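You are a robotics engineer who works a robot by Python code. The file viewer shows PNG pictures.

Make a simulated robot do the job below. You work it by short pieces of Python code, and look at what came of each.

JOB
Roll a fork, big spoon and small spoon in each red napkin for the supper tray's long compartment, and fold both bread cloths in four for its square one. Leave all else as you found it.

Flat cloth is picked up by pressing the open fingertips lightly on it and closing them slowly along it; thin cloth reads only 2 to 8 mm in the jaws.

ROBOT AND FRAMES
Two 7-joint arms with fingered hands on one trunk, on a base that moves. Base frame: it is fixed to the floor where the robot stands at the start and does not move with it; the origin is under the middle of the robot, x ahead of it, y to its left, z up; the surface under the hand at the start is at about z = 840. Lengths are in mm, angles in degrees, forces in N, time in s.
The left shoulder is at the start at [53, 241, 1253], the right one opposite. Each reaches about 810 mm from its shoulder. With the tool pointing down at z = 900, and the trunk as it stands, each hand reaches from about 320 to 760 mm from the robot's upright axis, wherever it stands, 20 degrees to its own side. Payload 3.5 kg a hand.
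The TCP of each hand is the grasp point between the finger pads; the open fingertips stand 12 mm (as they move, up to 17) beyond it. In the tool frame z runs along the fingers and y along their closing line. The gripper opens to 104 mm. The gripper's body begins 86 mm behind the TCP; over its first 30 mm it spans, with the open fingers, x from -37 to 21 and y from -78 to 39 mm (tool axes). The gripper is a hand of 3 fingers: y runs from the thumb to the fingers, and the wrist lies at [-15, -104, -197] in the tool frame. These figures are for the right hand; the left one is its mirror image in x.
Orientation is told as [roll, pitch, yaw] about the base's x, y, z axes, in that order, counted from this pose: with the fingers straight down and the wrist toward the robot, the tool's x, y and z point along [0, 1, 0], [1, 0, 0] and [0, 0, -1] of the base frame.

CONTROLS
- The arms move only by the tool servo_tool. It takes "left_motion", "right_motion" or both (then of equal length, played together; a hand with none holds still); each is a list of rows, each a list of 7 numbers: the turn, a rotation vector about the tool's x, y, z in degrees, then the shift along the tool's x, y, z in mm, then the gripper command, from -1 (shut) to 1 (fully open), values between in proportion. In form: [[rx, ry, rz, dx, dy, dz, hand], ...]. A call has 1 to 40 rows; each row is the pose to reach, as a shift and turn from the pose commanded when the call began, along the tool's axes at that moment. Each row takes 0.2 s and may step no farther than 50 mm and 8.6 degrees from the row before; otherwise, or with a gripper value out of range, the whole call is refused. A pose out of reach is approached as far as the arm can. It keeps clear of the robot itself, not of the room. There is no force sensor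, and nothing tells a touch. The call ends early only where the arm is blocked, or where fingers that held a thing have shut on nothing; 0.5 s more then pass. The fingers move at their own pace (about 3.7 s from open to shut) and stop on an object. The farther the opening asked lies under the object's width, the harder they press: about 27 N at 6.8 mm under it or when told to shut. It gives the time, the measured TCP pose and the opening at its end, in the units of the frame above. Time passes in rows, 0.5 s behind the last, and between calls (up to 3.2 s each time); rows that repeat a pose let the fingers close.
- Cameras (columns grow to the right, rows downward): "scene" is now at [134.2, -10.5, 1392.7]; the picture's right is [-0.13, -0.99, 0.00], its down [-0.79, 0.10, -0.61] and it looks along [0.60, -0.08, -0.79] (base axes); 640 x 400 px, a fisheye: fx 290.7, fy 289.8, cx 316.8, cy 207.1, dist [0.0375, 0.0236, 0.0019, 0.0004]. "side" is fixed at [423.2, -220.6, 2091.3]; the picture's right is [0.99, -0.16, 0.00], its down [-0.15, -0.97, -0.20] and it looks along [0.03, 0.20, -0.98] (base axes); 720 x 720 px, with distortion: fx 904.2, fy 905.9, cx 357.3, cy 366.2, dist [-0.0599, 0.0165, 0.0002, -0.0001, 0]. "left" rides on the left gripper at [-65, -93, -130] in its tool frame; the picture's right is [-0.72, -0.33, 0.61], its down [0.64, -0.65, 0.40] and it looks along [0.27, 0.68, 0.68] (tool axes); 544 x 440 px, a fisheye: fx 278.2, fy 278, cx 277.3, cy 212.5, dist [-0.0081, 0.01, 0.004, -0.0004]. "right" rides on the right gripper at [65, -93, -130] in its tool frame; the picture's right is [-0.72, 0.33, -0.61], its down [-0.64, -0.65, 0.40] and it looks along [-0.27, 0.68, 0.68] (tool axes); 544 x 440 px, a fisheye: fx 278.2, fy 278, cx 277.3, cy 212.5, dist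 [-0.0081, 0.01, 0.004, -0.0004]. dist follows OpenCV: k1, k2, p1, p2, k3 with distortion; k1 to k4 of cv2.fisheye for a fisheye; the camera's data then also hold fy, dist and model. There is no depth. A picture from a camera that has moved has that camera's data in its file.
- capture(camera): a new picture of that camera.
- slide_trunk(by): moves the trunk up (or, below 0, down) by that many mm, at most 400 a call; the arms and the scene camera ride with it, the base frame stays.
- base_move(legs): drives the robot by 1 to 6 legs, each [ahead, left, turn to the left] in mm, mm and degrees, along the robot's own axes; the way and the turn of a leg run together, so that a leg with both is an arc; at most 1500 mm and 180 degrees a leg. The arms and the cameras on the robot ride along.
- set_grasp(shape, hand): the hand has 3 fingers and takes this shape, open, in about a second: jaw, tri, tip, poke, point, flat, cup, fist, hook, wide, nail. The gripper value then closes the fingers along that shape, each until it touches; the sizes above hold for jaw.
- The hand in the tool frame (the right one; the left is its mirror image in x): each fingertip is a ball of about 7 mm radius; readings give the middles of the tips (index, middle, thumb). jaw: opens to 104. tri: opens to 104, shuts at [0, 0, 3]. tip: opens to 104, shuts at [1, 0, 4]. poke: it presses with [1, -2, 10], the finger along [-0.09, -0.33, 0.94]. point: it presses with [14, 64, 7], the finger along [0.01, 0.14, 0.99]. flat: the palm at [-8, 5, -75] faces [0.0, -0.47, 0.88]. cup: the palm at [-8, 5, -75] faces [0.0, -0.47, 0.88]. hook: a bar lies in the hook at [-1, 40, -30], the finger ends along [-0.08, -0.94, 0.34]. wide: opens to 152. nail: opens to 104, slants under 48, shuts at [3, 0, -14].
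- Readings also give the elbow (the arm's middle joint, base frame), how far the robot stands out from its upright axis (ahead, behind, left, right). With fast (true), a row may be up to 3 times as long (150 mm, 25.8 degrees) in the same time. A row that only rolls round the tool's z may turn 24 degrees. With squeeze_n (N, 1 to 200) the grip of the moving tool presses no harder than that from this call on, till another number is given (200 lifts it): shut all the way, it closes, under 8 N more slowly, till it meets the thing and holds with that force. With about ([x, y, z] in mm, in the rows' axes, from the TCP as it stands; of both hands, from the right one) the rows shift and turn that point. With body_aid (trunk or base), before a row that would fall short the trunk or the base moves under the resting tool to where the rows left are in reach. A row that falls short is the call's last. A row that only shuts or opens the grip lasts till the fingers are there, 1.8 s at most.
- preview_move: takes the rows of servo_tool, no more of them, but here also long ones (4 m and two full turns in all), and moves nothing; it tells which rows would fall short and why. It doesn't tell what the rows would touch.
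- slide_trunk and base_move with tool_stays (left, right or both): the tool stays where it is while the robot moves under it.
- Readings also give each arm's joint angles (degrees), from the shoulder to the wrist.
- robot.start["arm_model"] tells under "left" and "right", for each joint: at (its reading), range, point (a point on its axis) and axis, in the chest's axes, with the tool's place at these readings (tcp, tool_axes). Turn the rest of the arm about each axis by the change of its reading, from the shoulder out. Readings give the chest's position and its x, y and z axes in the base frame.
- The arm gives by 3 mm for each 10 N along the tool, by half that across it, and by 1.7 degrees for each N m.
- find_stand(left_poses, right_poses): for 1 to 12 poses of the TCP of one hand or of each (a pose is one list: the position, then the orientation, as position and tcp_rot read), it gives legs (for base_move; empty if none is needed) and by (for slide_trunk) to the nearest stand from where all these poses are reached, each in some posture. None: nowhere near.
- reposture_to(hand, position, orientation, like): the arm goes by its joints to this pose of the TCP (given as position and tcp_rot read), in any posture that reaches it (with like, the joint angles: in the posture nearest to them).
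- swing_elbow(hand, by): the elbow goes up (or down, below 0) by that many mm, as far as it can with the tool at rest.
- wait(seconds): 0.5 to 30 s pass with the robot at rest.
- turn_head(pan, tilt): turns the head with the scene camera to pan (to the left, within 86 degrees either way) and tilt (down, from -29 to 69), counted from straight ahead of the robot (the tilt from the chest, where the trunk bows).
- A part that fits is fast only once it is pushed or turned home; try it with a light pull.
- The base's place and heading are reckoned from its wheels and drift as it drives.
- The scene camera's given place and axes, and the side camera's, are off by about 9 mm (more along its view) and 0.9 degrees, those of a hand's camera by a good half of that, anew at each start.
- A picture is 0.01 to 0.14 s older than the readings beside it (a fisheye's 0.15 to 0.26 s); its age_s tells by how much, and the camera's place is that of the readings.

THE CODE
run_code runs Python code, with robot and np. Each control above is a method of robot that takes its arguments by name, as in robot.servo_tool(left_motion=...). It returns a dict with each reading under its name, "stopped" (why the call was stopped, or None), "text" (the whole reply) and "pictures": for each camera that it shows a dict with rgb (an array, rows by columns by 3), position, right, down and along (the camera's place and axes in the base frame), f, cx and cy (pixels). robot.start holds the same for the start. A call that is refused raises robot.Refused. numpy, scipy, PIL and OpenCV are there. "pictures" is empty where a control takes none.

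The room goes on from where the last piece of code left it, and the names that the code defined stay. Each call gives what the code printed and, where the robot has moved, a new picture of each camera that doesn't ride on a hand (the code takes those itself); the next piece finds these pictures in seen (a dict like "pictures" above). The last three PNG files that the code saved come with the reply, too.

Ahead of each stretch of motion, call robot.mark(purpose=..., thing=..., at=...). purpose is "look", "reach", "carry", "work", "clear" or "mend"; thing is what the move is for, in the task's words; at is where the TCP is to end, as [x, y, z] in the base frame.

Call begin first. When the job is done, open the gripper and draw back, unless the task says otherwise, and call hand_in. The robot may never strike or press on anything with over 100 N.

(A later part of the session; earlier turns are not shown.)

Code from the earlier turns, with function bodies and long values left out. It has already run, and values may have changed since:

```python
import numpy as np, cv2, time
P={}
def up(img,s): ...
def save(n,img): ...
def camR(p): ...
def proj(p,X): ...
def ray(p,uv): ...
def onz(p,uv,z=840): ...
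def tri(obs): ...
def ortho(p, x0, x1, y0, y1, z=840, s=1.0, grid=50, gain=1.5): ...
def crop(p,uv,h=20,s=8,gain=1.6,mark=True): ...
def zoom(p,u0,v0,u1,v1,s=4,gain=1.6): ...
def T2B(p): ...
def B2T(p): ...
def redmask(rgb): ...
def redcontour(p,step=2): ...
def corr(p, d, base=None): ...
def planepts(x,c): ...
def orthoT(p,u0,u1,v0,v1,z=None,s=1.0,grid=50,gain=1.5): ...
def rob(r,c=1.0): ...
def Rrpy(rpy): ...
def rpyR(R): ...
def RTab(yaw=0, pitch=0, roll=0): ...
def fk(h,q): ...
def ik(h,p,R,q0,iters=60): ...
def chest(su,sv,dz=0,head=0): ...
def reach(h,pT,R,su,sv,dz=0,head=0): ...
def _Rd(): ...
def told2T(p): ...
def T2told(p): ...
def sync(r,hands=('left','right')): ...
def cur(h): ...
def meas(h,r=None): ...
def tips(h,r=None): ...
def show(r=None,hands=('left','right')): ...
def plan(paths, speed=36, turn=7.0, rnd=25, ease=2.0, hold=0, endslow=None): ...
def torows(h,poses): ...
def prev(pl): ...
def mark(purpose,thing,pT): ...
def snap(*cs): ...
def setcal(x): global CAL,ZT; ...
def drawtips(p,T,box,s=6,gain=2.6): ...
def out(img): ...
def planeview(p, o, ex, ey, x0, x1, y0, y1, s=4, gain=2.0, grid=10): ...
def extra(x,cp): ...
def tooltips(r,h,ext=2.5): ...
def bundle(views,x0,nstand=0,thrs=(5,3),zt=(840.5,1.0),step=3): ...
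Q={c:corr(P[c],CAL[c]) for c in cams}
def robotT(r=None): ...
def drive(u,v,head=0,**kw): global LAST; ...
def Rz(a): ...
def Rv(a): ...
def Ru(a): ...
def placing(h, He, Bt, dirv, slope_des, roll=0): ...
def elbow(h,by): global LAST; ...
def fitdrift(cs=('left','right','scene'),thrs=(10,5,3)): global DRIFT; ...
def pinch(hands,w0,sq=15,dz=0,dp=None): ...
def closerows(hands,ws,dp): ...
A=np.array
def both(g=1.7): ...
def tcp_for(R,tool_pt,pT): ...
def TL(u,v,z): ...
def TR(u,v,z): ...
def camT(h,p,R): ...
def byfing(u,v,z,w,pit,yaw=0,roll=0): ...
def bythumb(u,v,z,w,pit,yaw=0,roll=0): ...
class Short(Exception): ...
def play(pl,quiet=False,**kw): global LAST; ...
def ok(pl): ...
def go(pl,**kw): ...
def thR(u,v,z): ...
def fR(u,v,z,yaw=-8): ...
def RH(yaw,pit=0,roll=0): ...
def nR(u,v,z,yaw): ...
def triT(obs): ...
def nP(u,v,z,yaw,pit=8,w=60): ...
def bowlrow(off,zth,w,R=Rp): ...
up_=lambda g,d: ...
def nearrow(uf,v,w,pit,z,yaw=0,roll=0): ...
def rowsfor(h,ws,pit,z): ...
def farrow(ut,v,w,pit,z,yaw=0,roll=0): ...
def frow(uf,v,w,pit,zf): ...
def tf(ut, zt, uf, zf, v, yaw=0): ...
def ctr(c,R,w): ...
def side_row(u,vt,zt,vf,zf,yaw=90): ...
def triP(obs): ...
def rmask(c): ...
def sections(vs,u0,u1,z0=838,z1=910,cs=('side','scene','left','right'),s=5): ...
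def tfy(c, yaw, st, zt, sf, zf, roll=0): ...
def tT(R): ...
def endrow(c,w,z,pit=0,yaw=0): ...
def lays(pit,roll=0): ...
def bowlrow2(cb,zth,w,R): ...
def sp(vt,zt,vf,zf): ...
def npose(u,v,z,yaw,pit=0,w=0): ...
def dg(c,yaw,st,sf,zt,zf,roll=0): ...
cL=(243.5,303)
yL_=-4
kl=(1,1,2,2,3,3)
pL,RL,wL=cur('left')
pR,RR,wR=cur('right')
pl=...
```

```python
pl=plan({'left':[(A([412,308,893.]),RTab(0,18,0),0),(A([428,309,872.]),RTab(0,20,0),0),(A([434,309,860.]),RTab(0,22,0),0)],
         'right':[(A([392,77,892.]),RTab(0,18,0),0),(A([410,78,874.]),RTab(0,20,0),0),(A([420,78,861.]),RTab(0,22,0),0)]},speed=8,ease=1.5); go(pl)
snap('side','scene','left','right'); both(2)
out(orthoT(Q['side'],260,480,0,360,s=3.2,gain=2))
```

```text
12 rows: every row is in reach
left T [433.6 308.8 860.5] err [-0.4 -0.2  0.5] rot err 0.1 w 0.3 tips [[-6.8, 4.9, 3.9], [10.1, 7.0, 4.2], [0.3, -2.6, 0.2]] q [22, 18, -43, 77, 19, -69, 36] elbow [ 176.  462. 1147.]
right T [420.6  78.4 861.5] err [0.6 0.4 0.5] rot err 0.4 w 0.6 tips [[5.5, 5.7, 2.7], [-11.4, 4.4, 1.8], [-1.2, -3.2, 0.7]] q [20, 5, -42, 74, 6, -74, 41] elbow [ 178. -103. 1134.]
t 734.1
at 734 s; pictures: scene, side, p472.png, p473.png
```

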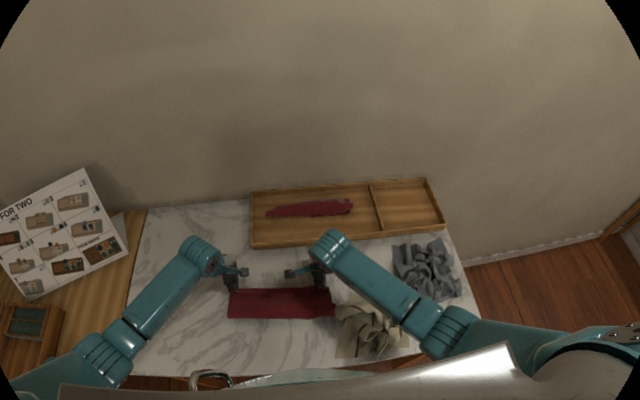

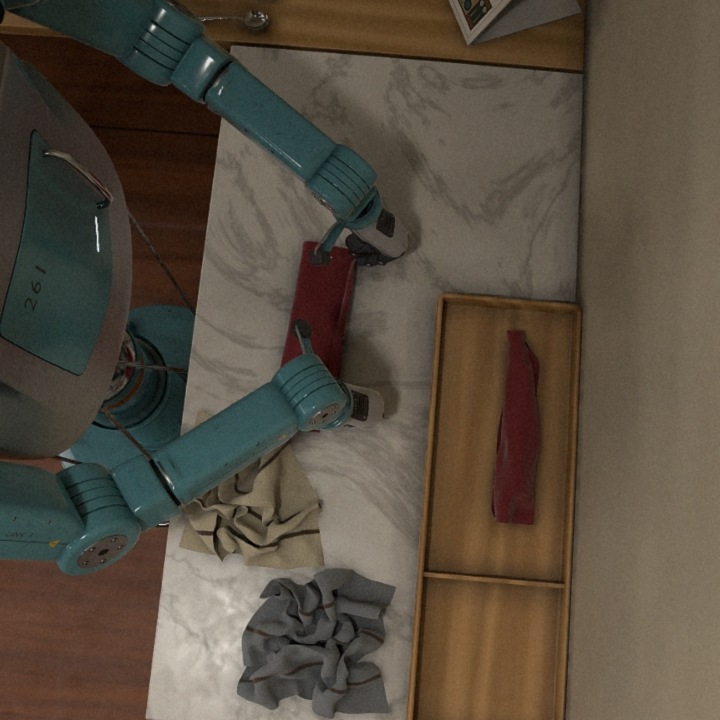

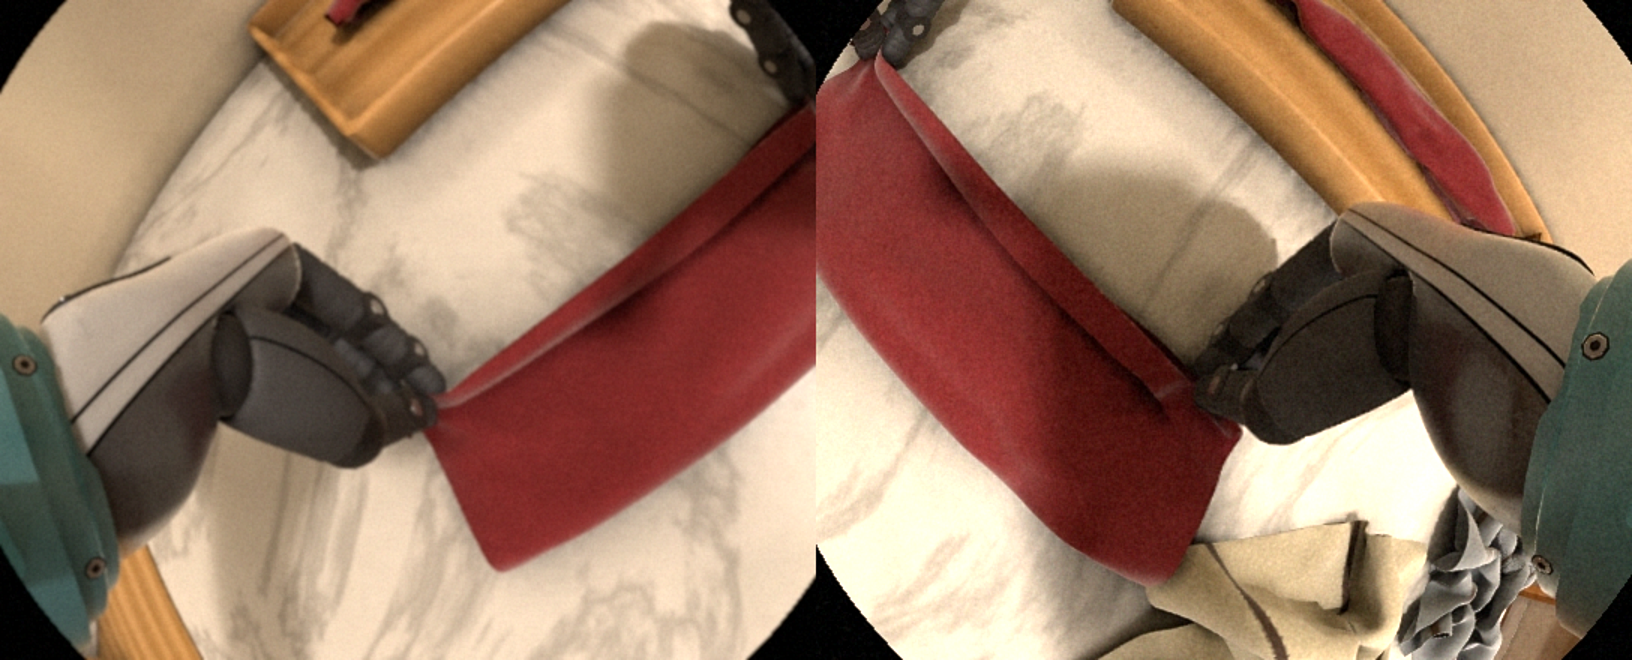

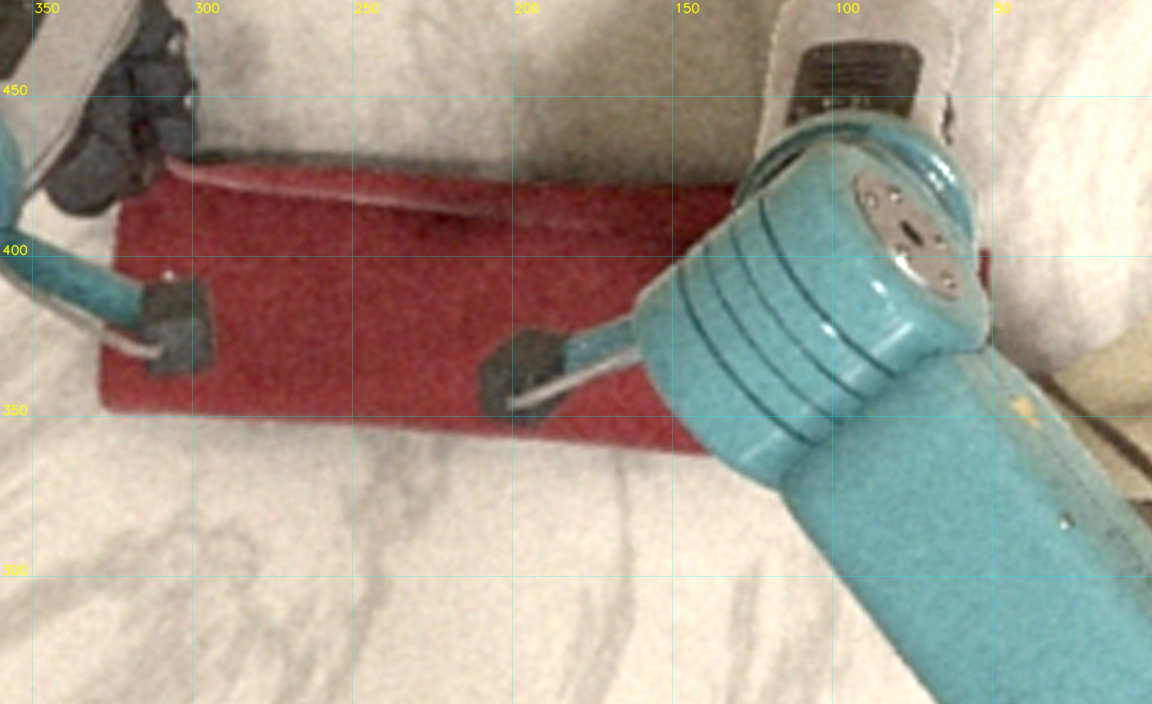

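```python
mark('work','second red napkin, draw the roll snug',(456,94,859))
pl=plan({'left':[(A([464,325,859.]),RTab(0,22,0),0)],'right':[(A([456,94,859.]),RTab(0,22,0),0)]},speed=7,ease=1.5); go(pl)
snap('side','scene','left','right'); both(2)
out(orthoT(Q['side'],280,500,0,360,s=3.2,gain=2))
```

```text
8 rows: every row is in reach
left T [463.8 324.7 859.2] err [-0.2 -0.3  0.2] rot err 0.1 w 0.3 tips [[-6.8, 4.9, 3.9], [10.1, 7.0, 4.2], [0.3, -2.6, 0.2]] q [26, 17, -42, 69, 21, -66, 31] elbow [ 198.  456. 1157.]
right T [456.7  93.8 859.6] err [ 0.7 -0.2  0.6] rot err 0.4 w 0.6 tips [[5.5, 5.7, 2.7], [-11.4, 4.4, 1.8], [-1.2, -3.2, 0.7]] q [26, 0, -41, 61, 7, -69, 39] elbow [ 210.  -76. 1150.]
t 736.5
at 737 s; pictures: scene, side, p474.png, p475.png
```

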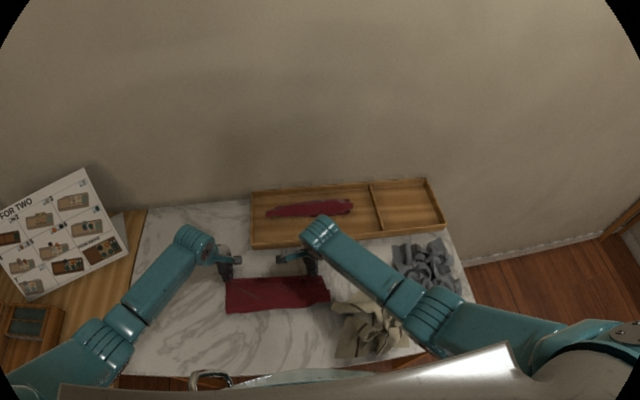

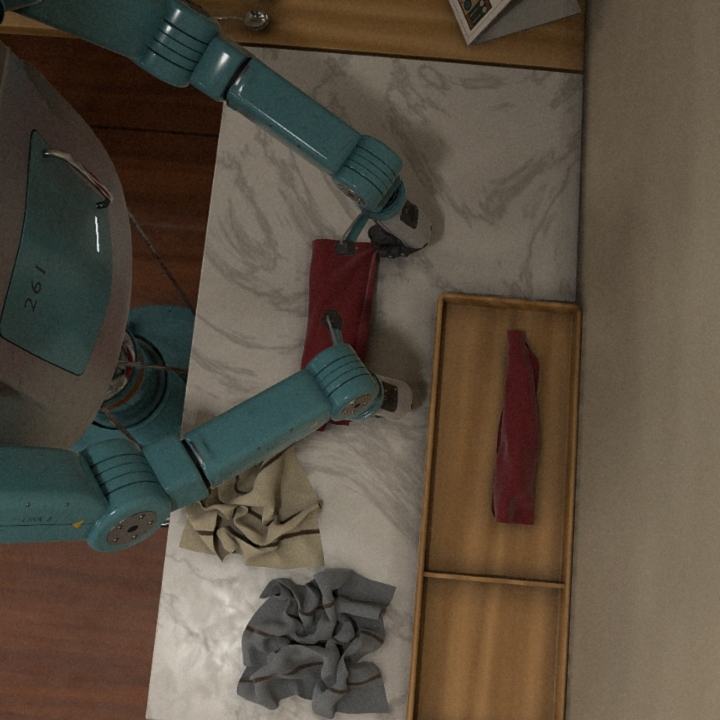

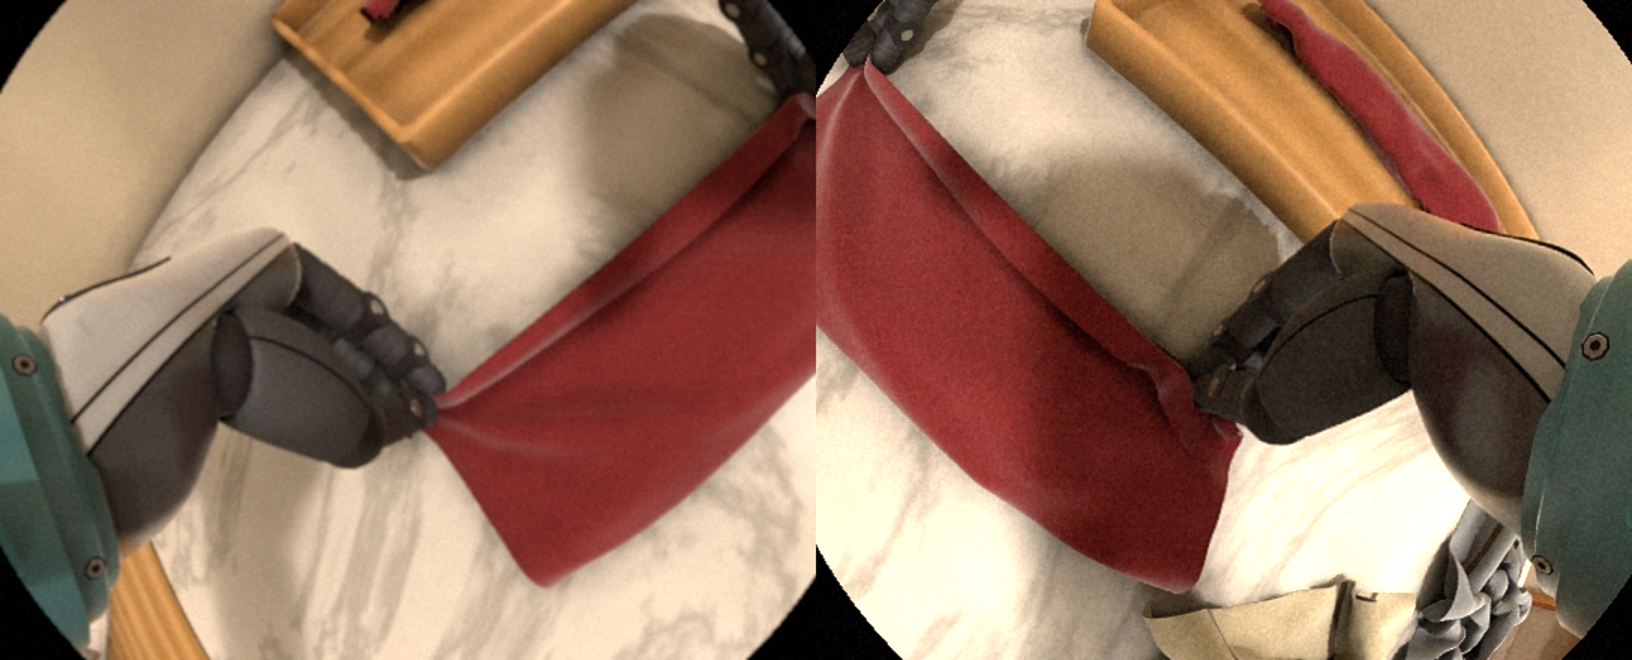

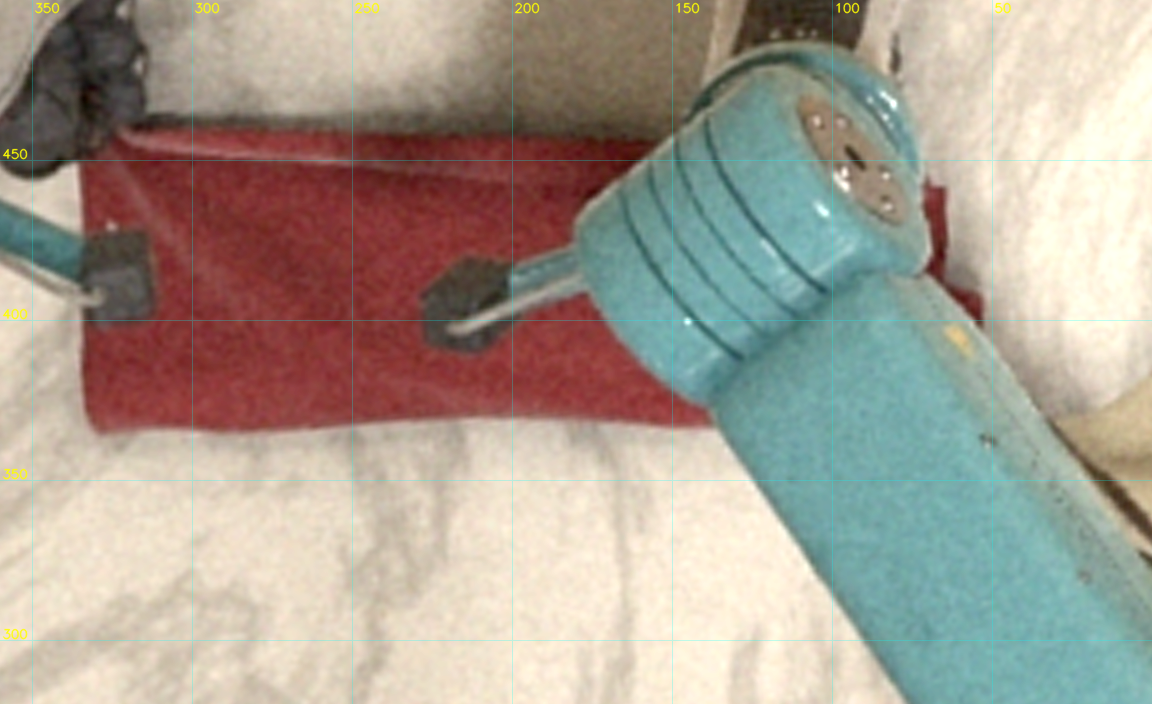

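```python
pl=plan({'left':[(A([473,329,858.]),RTab(0,12,0),0)],'right':[(A([477,98,858.]),RTab(0,12,0),0)]},speed=6,turn=3,ease=1.0); go(pl)
pR,RR,_=cur('right'); pL,RL,_=cur('left')
yR=tT(RR)[:,1]; yL=tT(RL)[:,1]
mark('clear','second red napkin',(430,50,905))
pl=plan({'right':[(pR+4*yR+A([0,0,2]),RR,14),(pR+8*yR+A([0,-2,14]),RR,22),(A([462,80,895.]),RTab(0,6,0),32),(A([425,58,905.]),RTab(0,0,-5),46)],
         'left':[(pL+4*yL+A([0,0,2]),RL,14),(pL+8*yL+A([0,2,14]),RL,22),(A([458,335,895.]),RTab(0,6,0),32),(A([415,335,905.]),RTab(0,0,5),46)]},speed=[4,8,14,18],ease=1.0)
go(pl)
snap('side','scene','left','right'); both(2)
out(orthoT(Q['side'],280,520,0,380,s=3.2,gain=2))
```

```text
5 rows: every row is in reach
left T [471.8 328.2 858.6] err [-1.2 -0.8  0.6] rot err 0.2 w 0.3 tips [[-6.8, 4.9, 3.9], [10.1, 7.0, 4.2], [0.3, -2.6, 0.2]] q [21, 20, -41, 75, 14, -59, 36] elbow [ 173.  469. 1149.]
right T [477.3  98.  858.1] err [ 0.3 -0.   0.1] rot err 0.2 w 0.6 tips [[5.5, 5.7, 2.7], [-11.4, 4.4, 1.8], [-1.2, -3.2, 0.7]] q [25, 1, -44, 63, 0, -62, 45] elbow [ 201.  -83. 1146.]
t 741.5
11 rows: every row is in reach
right T [425.5  57.5 905.6] err [ 0.5 -0.5  0.6] rot err 0.2 w 44.6 tips [[6.3, 29.3, 4.5], [-10.9, 29.9, 3.3], [-0.7, -31.2, 2.8]] q [10, 13, -47, 95, -16, -71, 51] elbow [ 128. -142. 1122.]
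left T [414.  334.9 905.8] err [-1.  -0.1  0.8] rot err 0.4 w 45.0 tips [[-5.9, 28.4, 4.2], [11.2, 29.7, 4.6], [-0.1, -30.6, 2.7]] q [6, 28, -42, 104, -6, -64, 48] elbow [  96.  511. 1142.]
t 744.3
at 744 s; pictures: scene, side, p476.png, p477.png
```

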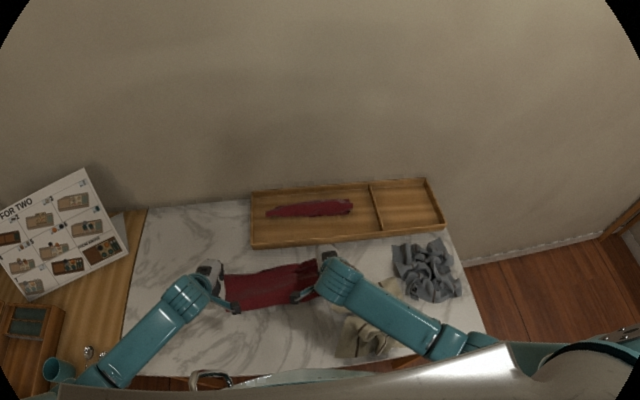

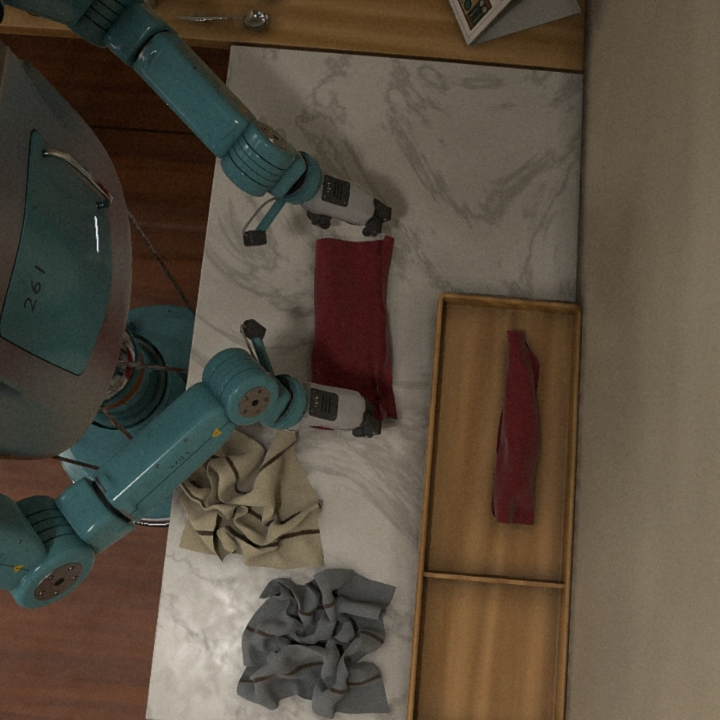

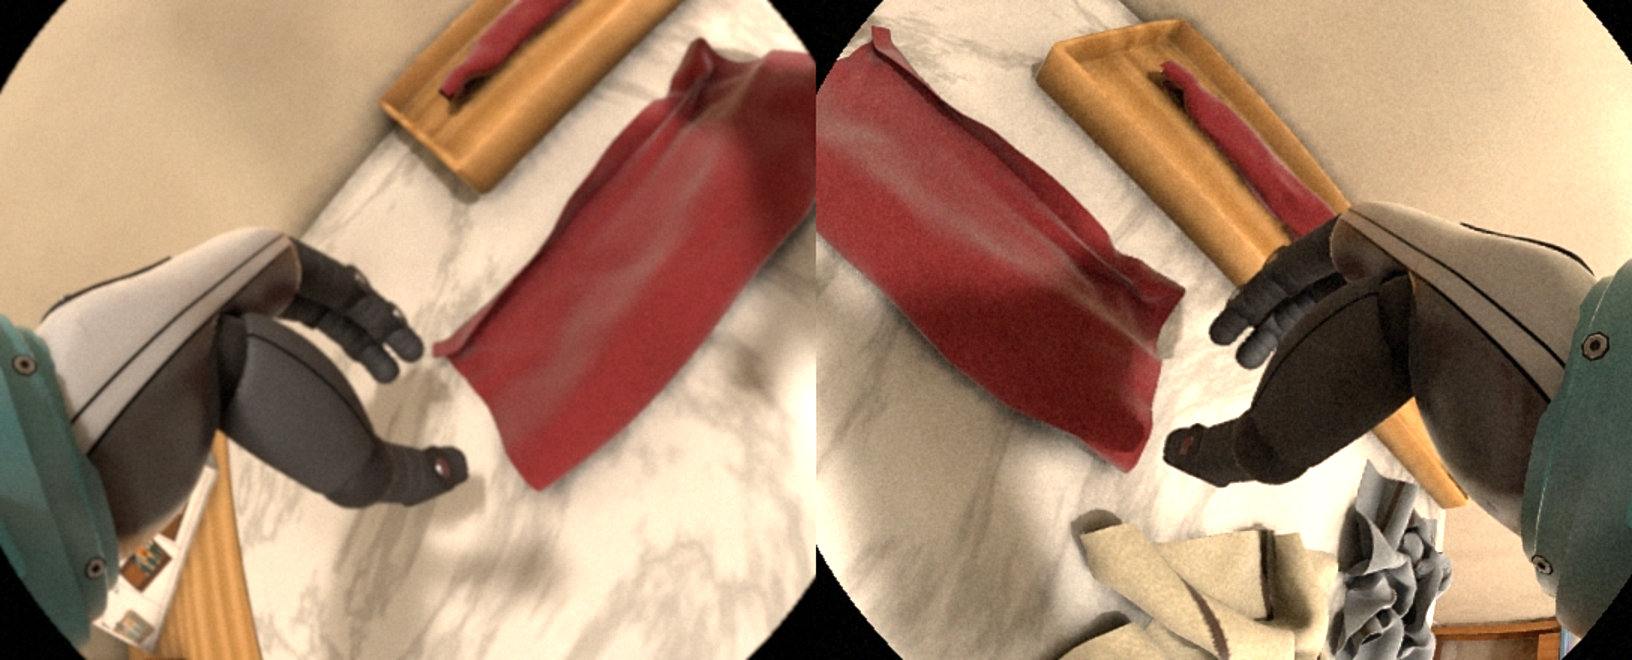

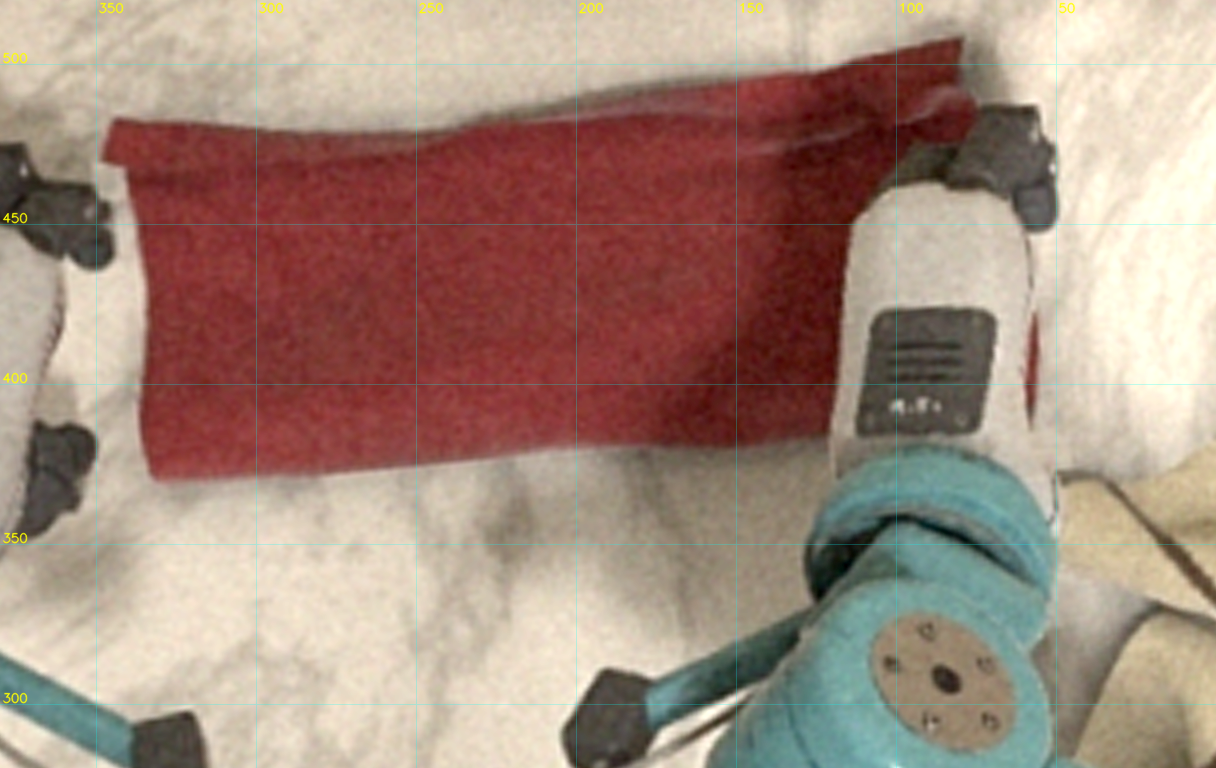

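```python
out(np.concatenate([orthoT(Q['left'],340,520,230,370,s=5,grid=20,gain=1.7,z=846),orthoT(Q['right'],340,520,20,160,s=5,grid=20,gain=2.2,z=846)],1))
out(np.concatenate([zoom(P['left'],260,180,420,340,5,1.8),zoom(P['right'],110,170,270,330,5,2.4)],1))
out(sections([70,85,110,150,220,280,315,330],350,510,838,885,cs=('side','left','right'),s=4))
```

```text
at 744 s; pictures: p478.png, p479.png, p480.png
```

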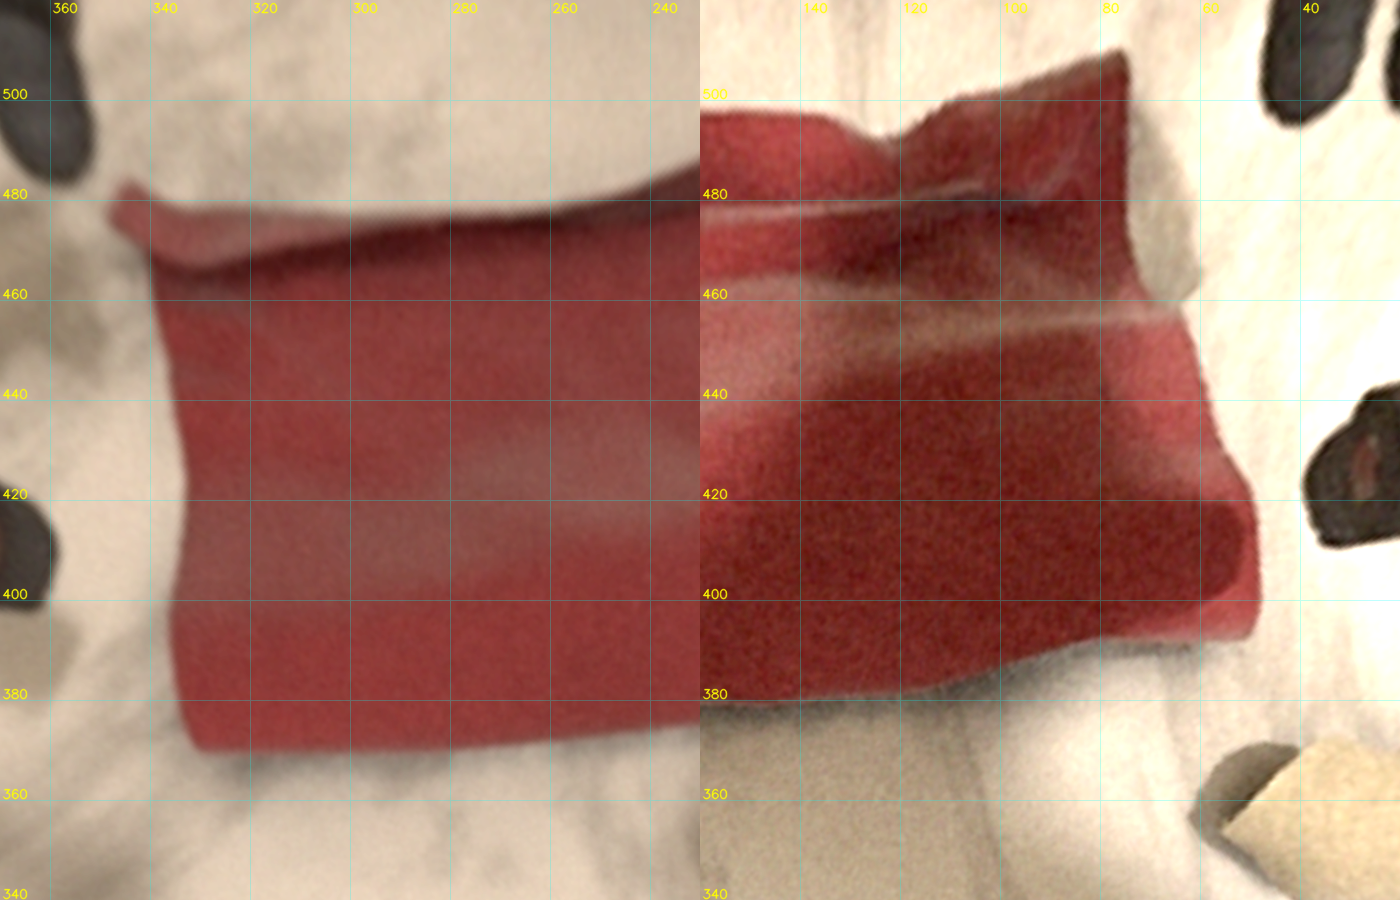

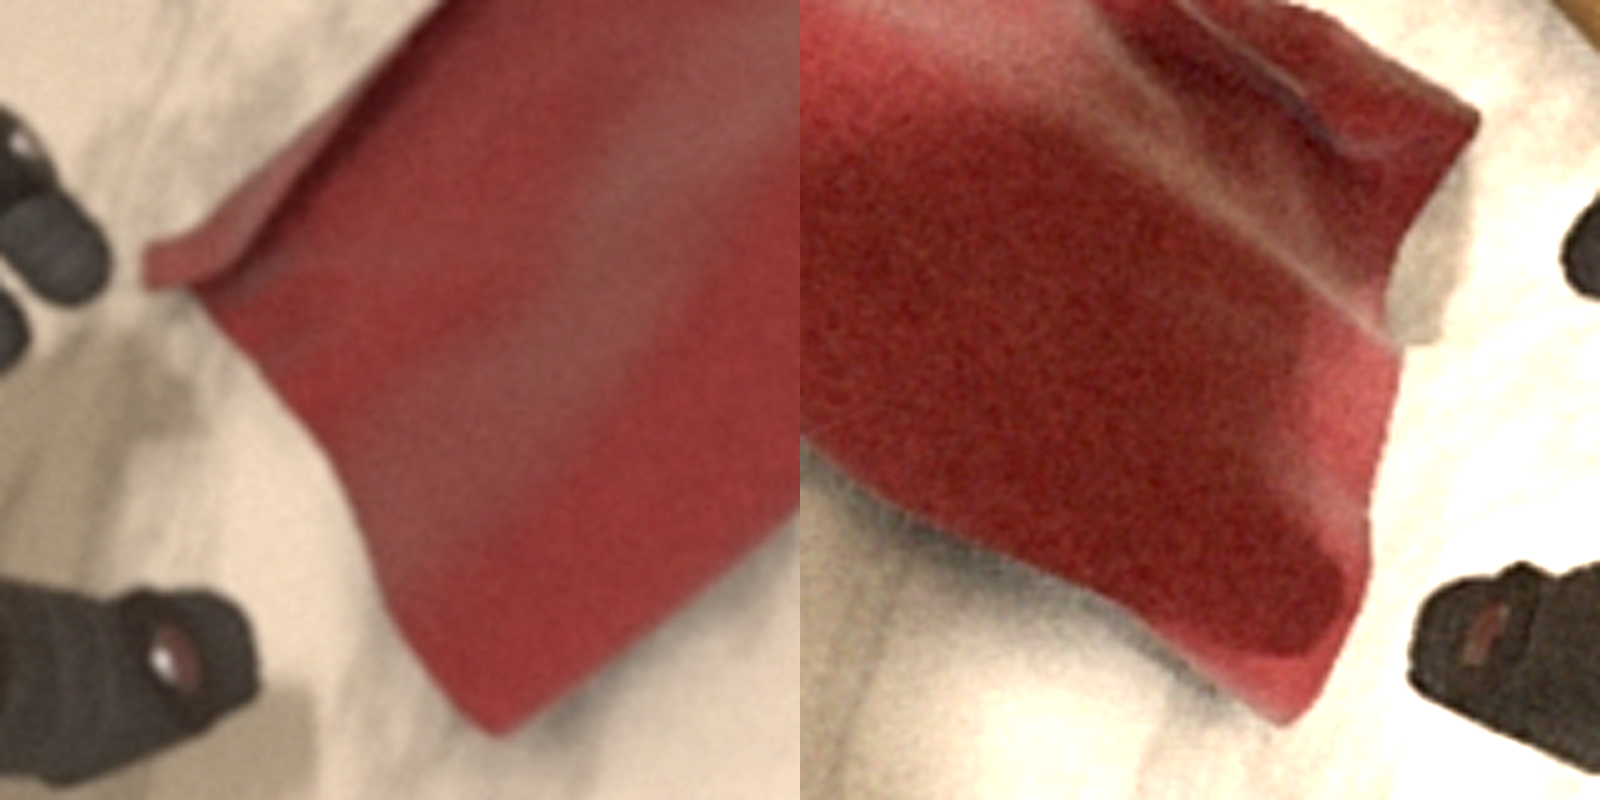

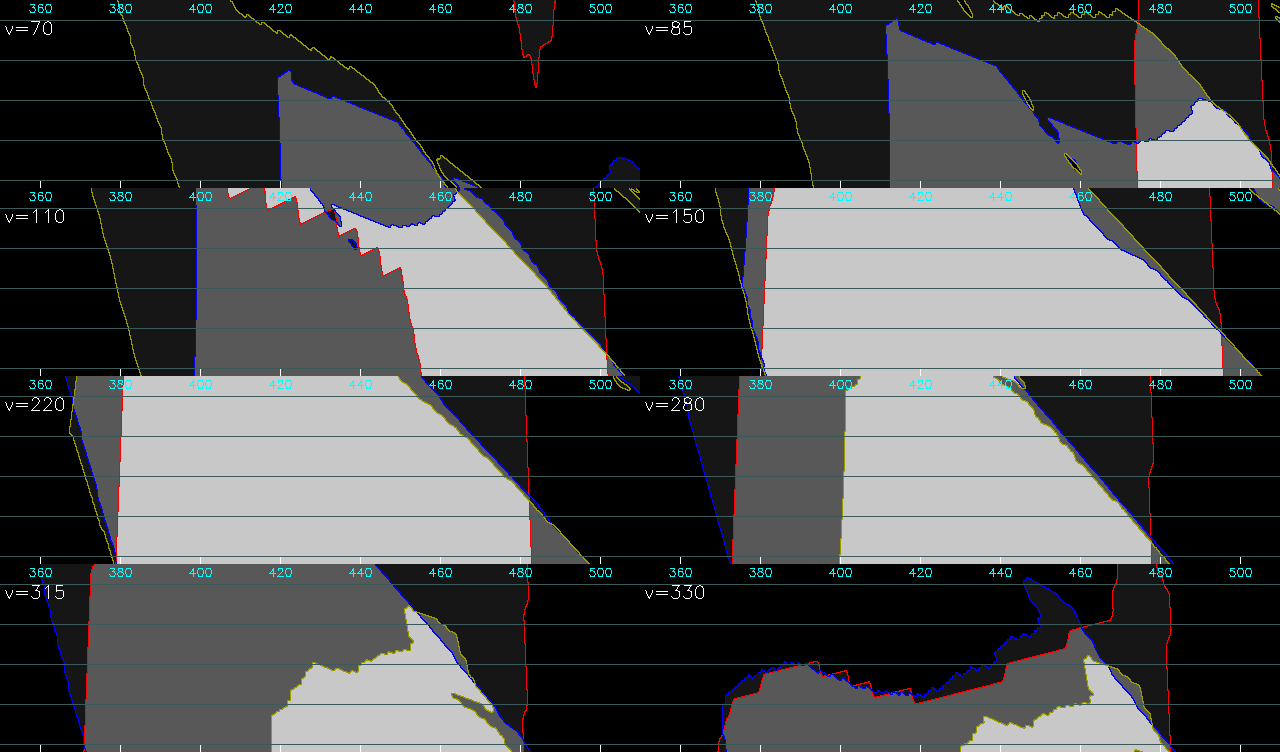

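```python
cR=(418.5,73); cL=(394,313)
mark('reach','second rolled napkin',(cR[0],cR[1],853.5))
pl=plan({'right':[endrow(cR,58,886),endrow(cR,58,853.6)],'left':[endrow(cL,52,884),endrow(cL,52,853.3)]},speed=[12,8],ease=1.5)
go(pl,squeeze_n=27)
print(tips('right').round(1)); print(tips('left').round(1))
snap('side','scene','left','right'); both(2)
```

```text
9 rows: every row is in reach
right T [418.9  72.9 853.9] err [ 0.4 -0.1  0.3] rot err 0.3 w 56.4 tips [[6.3, 34.9, 4.7], [-11.5, 35.1, 3.8], [-0.6, -37.1, 3.4]] q [9, 11, -48, 84, -17, -58, 57] elbow [ 123. -133. 1119.]
left T [392.9 312.7 853.1] err [-1.1 -0.3 -0.2] rot err 0.4 w 50.8 tips [[-6.3, 32.8, 4.7], [11.5, 33.5, 3.9], [0.3, -33.0, 3.6]] q [2, 25, -42, 95, -10, -52, 53] elbow [  78.  493. 1132.]
t 746.4
[[453.8  79.  849.1]
 [454.   61.2 850. ]
 [381.8  72.4 850.6]]
[[425.7 306.4 848.3]
 [426.4 324.2 849. ]
 [359.9 312.9 849.7]]
at 747 s; pictures: scene, side, p481.png
```

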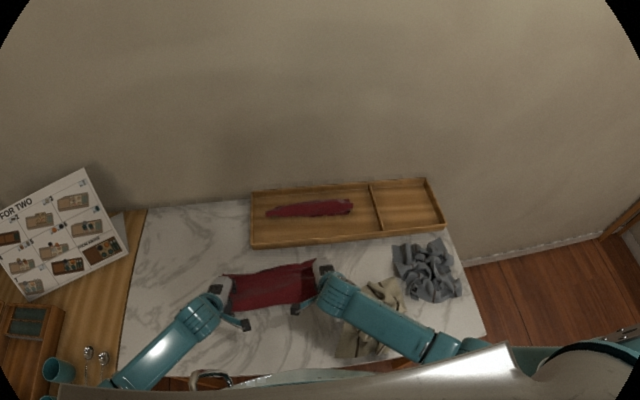

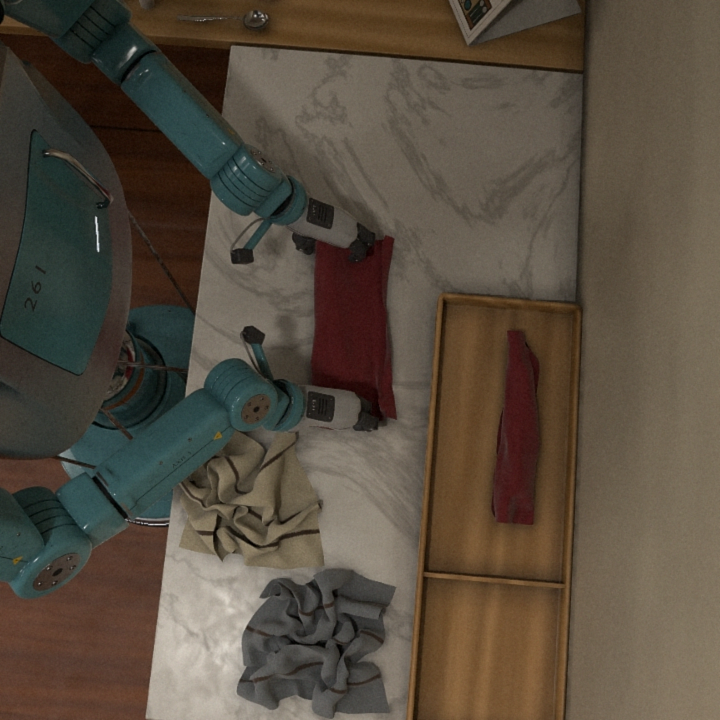

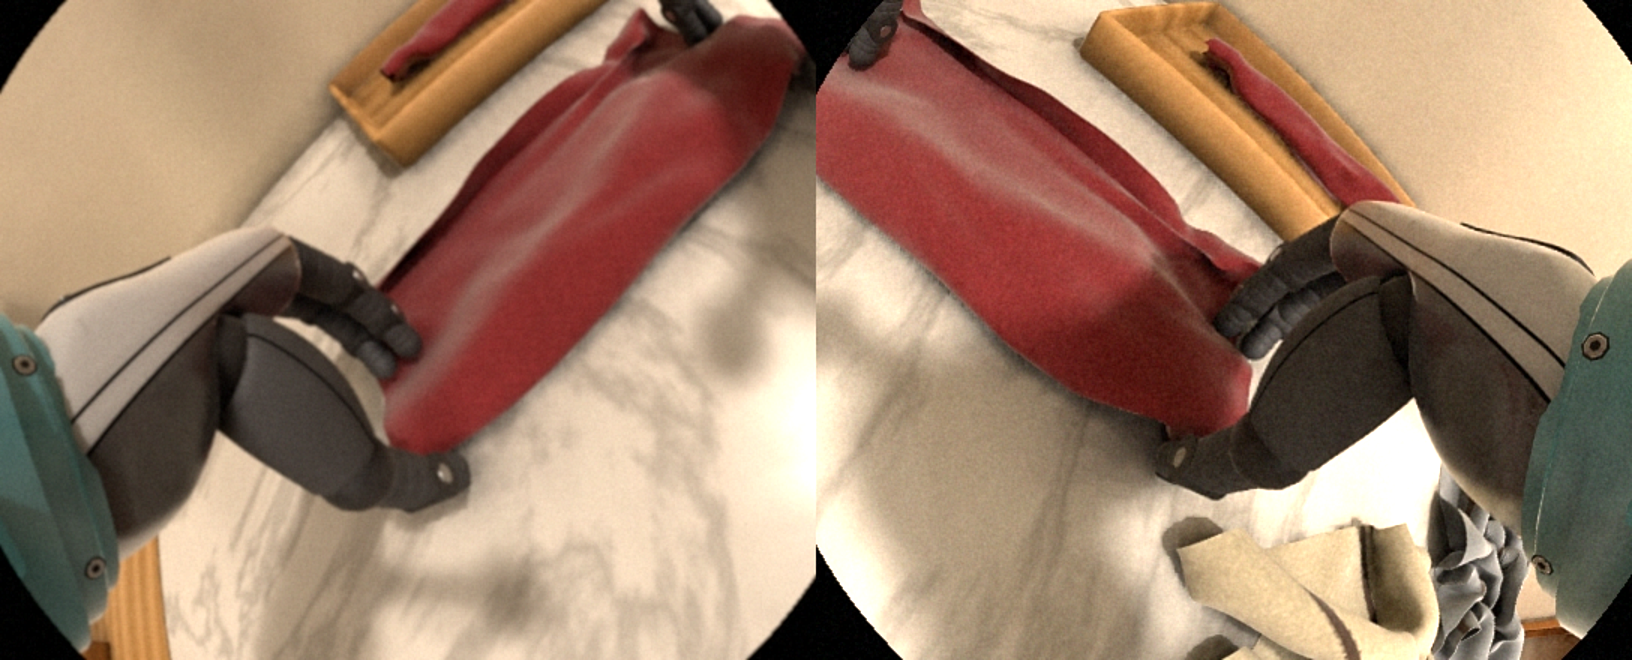

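```python
n=14
rR=[endrow((418.5,73+2*min(1,(i+1)/4)),max(0,58-(i+1)*4.2),853.0) for i in range(n)]+[endrow((418.5,75),0,853.0)]*3
rL=[endrow(cL,max(0,min(52,58-(i+1)*4.2)),853.0) for i in range(n)]+[endrow(cL,0,853.0)]*3
play({'right':rR,'left':rL},squeeze_n=27)
snap('side','scene','left','right'); both(2)
out(orthoT(Q['side'],320,520,0,380,s=3.2,gain=2))
```

```text
right T [419.3  74.7 853.3] err [ 0.8 -0.3  0.3] rot err 0.3 w 5.0 tips [[10.3, 10.6, 3.8], [-9.4, 2.6, -0.5], [3.0, -2.8, -0.1]] q [9, 11, -48, 84, -18, -58, 57] elbow [ 123. -131. 1119.]
left T [393.  312.5 853.6] err [-1.  -0.5  0.6] rot err 0.4 w 6.2 tips [[-4.8, 12.8, 4.5], [11.0, 5.9, 0.4], [0.4, -1.9, -0.1]] q [2, 25, -42, 95, -10, -52, 52] elbow [  78.  493. 1133.]
t 753.8
at 754 s; pictures: scene, side, p482.png, p483.png
```

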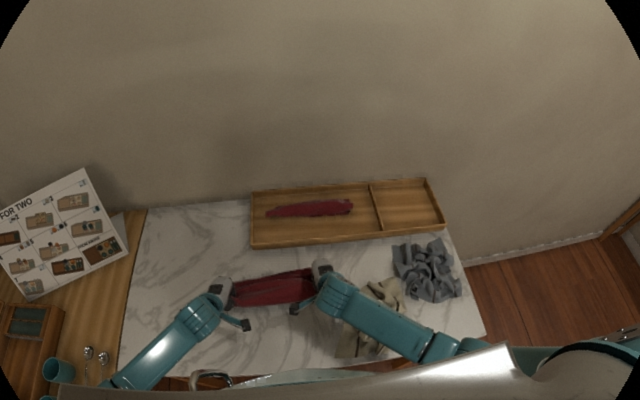

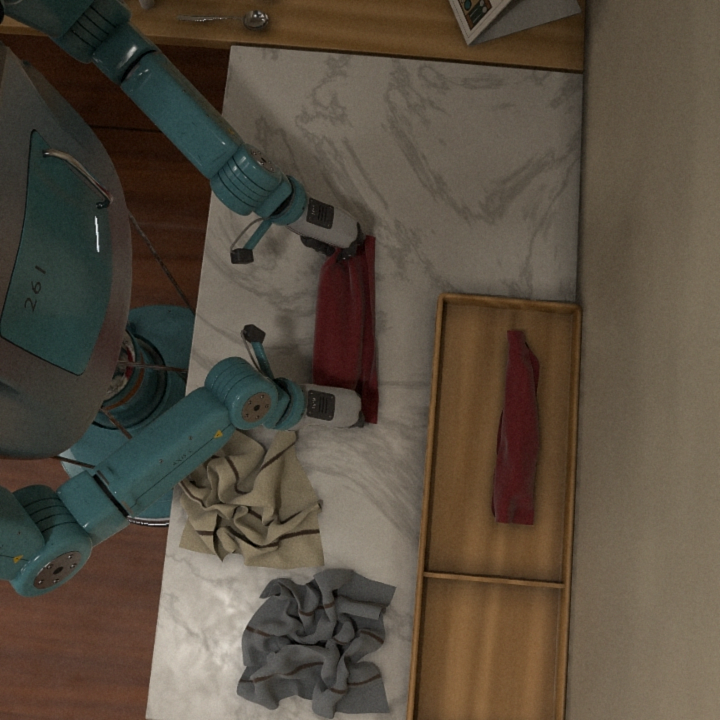

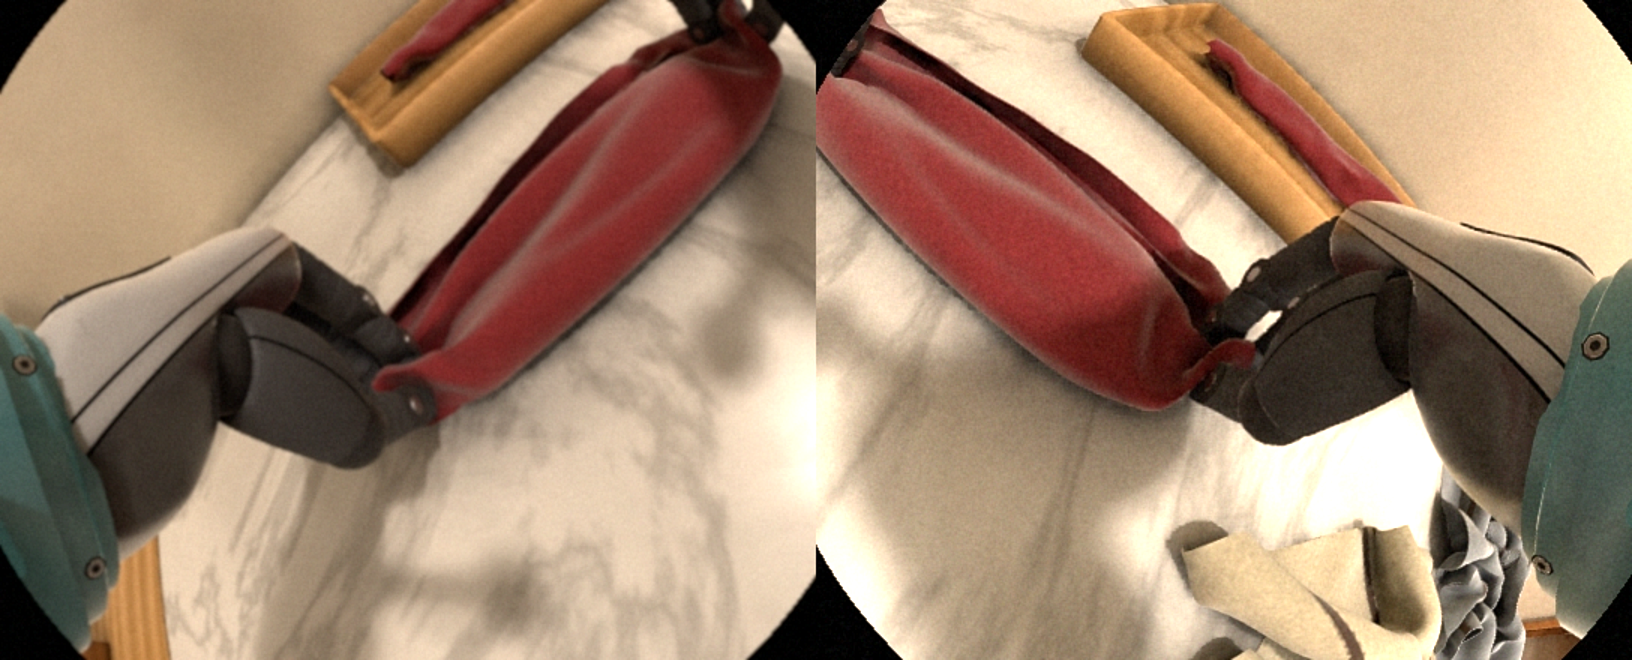

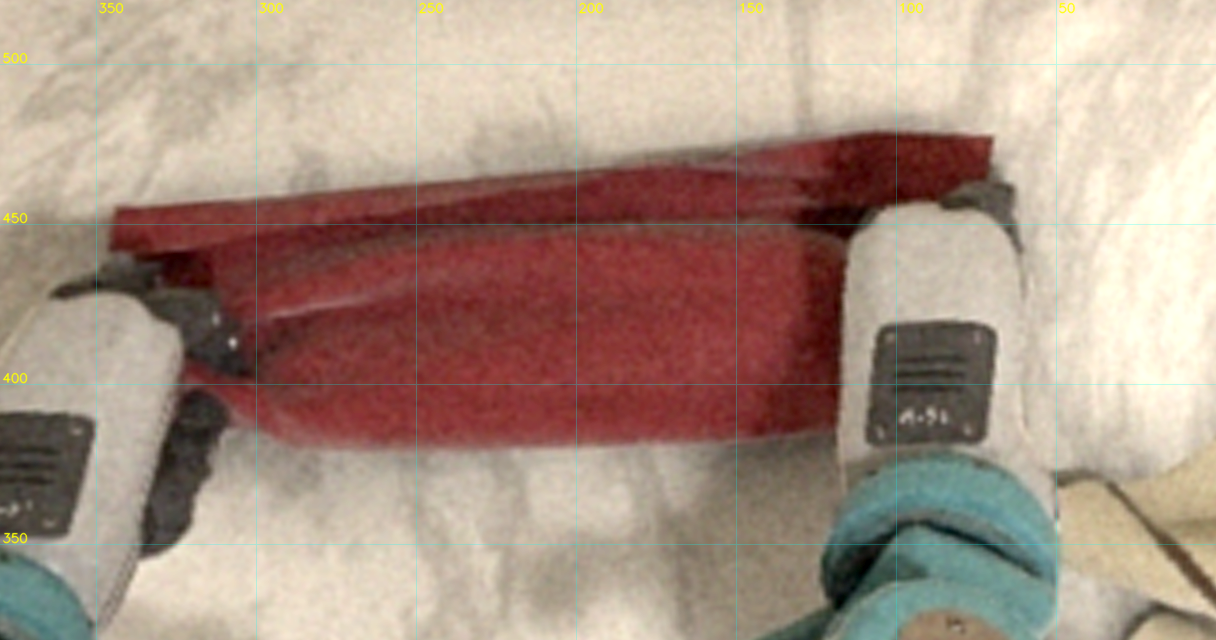

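```python
mark('carry','second rolled napkin',(420,77,900))
pl=plan({'right':[endrow((419,76.5),0,870),endrow((420,77),0,898)],'left':[endrow((398,311),0,870),endrow((406,310),0,898)]},speed=[5,8])
go(pl)
snap('side','scene','left','right'); both(2)
out(orthoT(Q['side'],320,520,0,380,s=3.2,gain=2))
```

```text
10 rows: every row is in reach
right T [419.9  76.8 898. ] err [-0.1 -0.2  0. ] rot err 0.3 w 2.8 tips [[6.2, 12.2, 5.0], [-10.6, 2.4, -0.5], [2.4, -1.1, 0.3]] q [9, 12, -47, 94, -15, -67, 53] elbow [ 122. -139. 1120.]
left T [405.4 310.2 898.1] err [-0.6  0.2  0.1] rot err 0.4 w 6.2 tips [[-4.8, 12.8, 4.5], [11.0, 5.9, 0.4], [0.4, -1.9, -0.1]] q [4, 27, -42, 103, -5, -61, 50] elbow [  90.  504. 1138.]
t 756.5
at 757 s; pictures: scene, side, p484.png, p485.png
```

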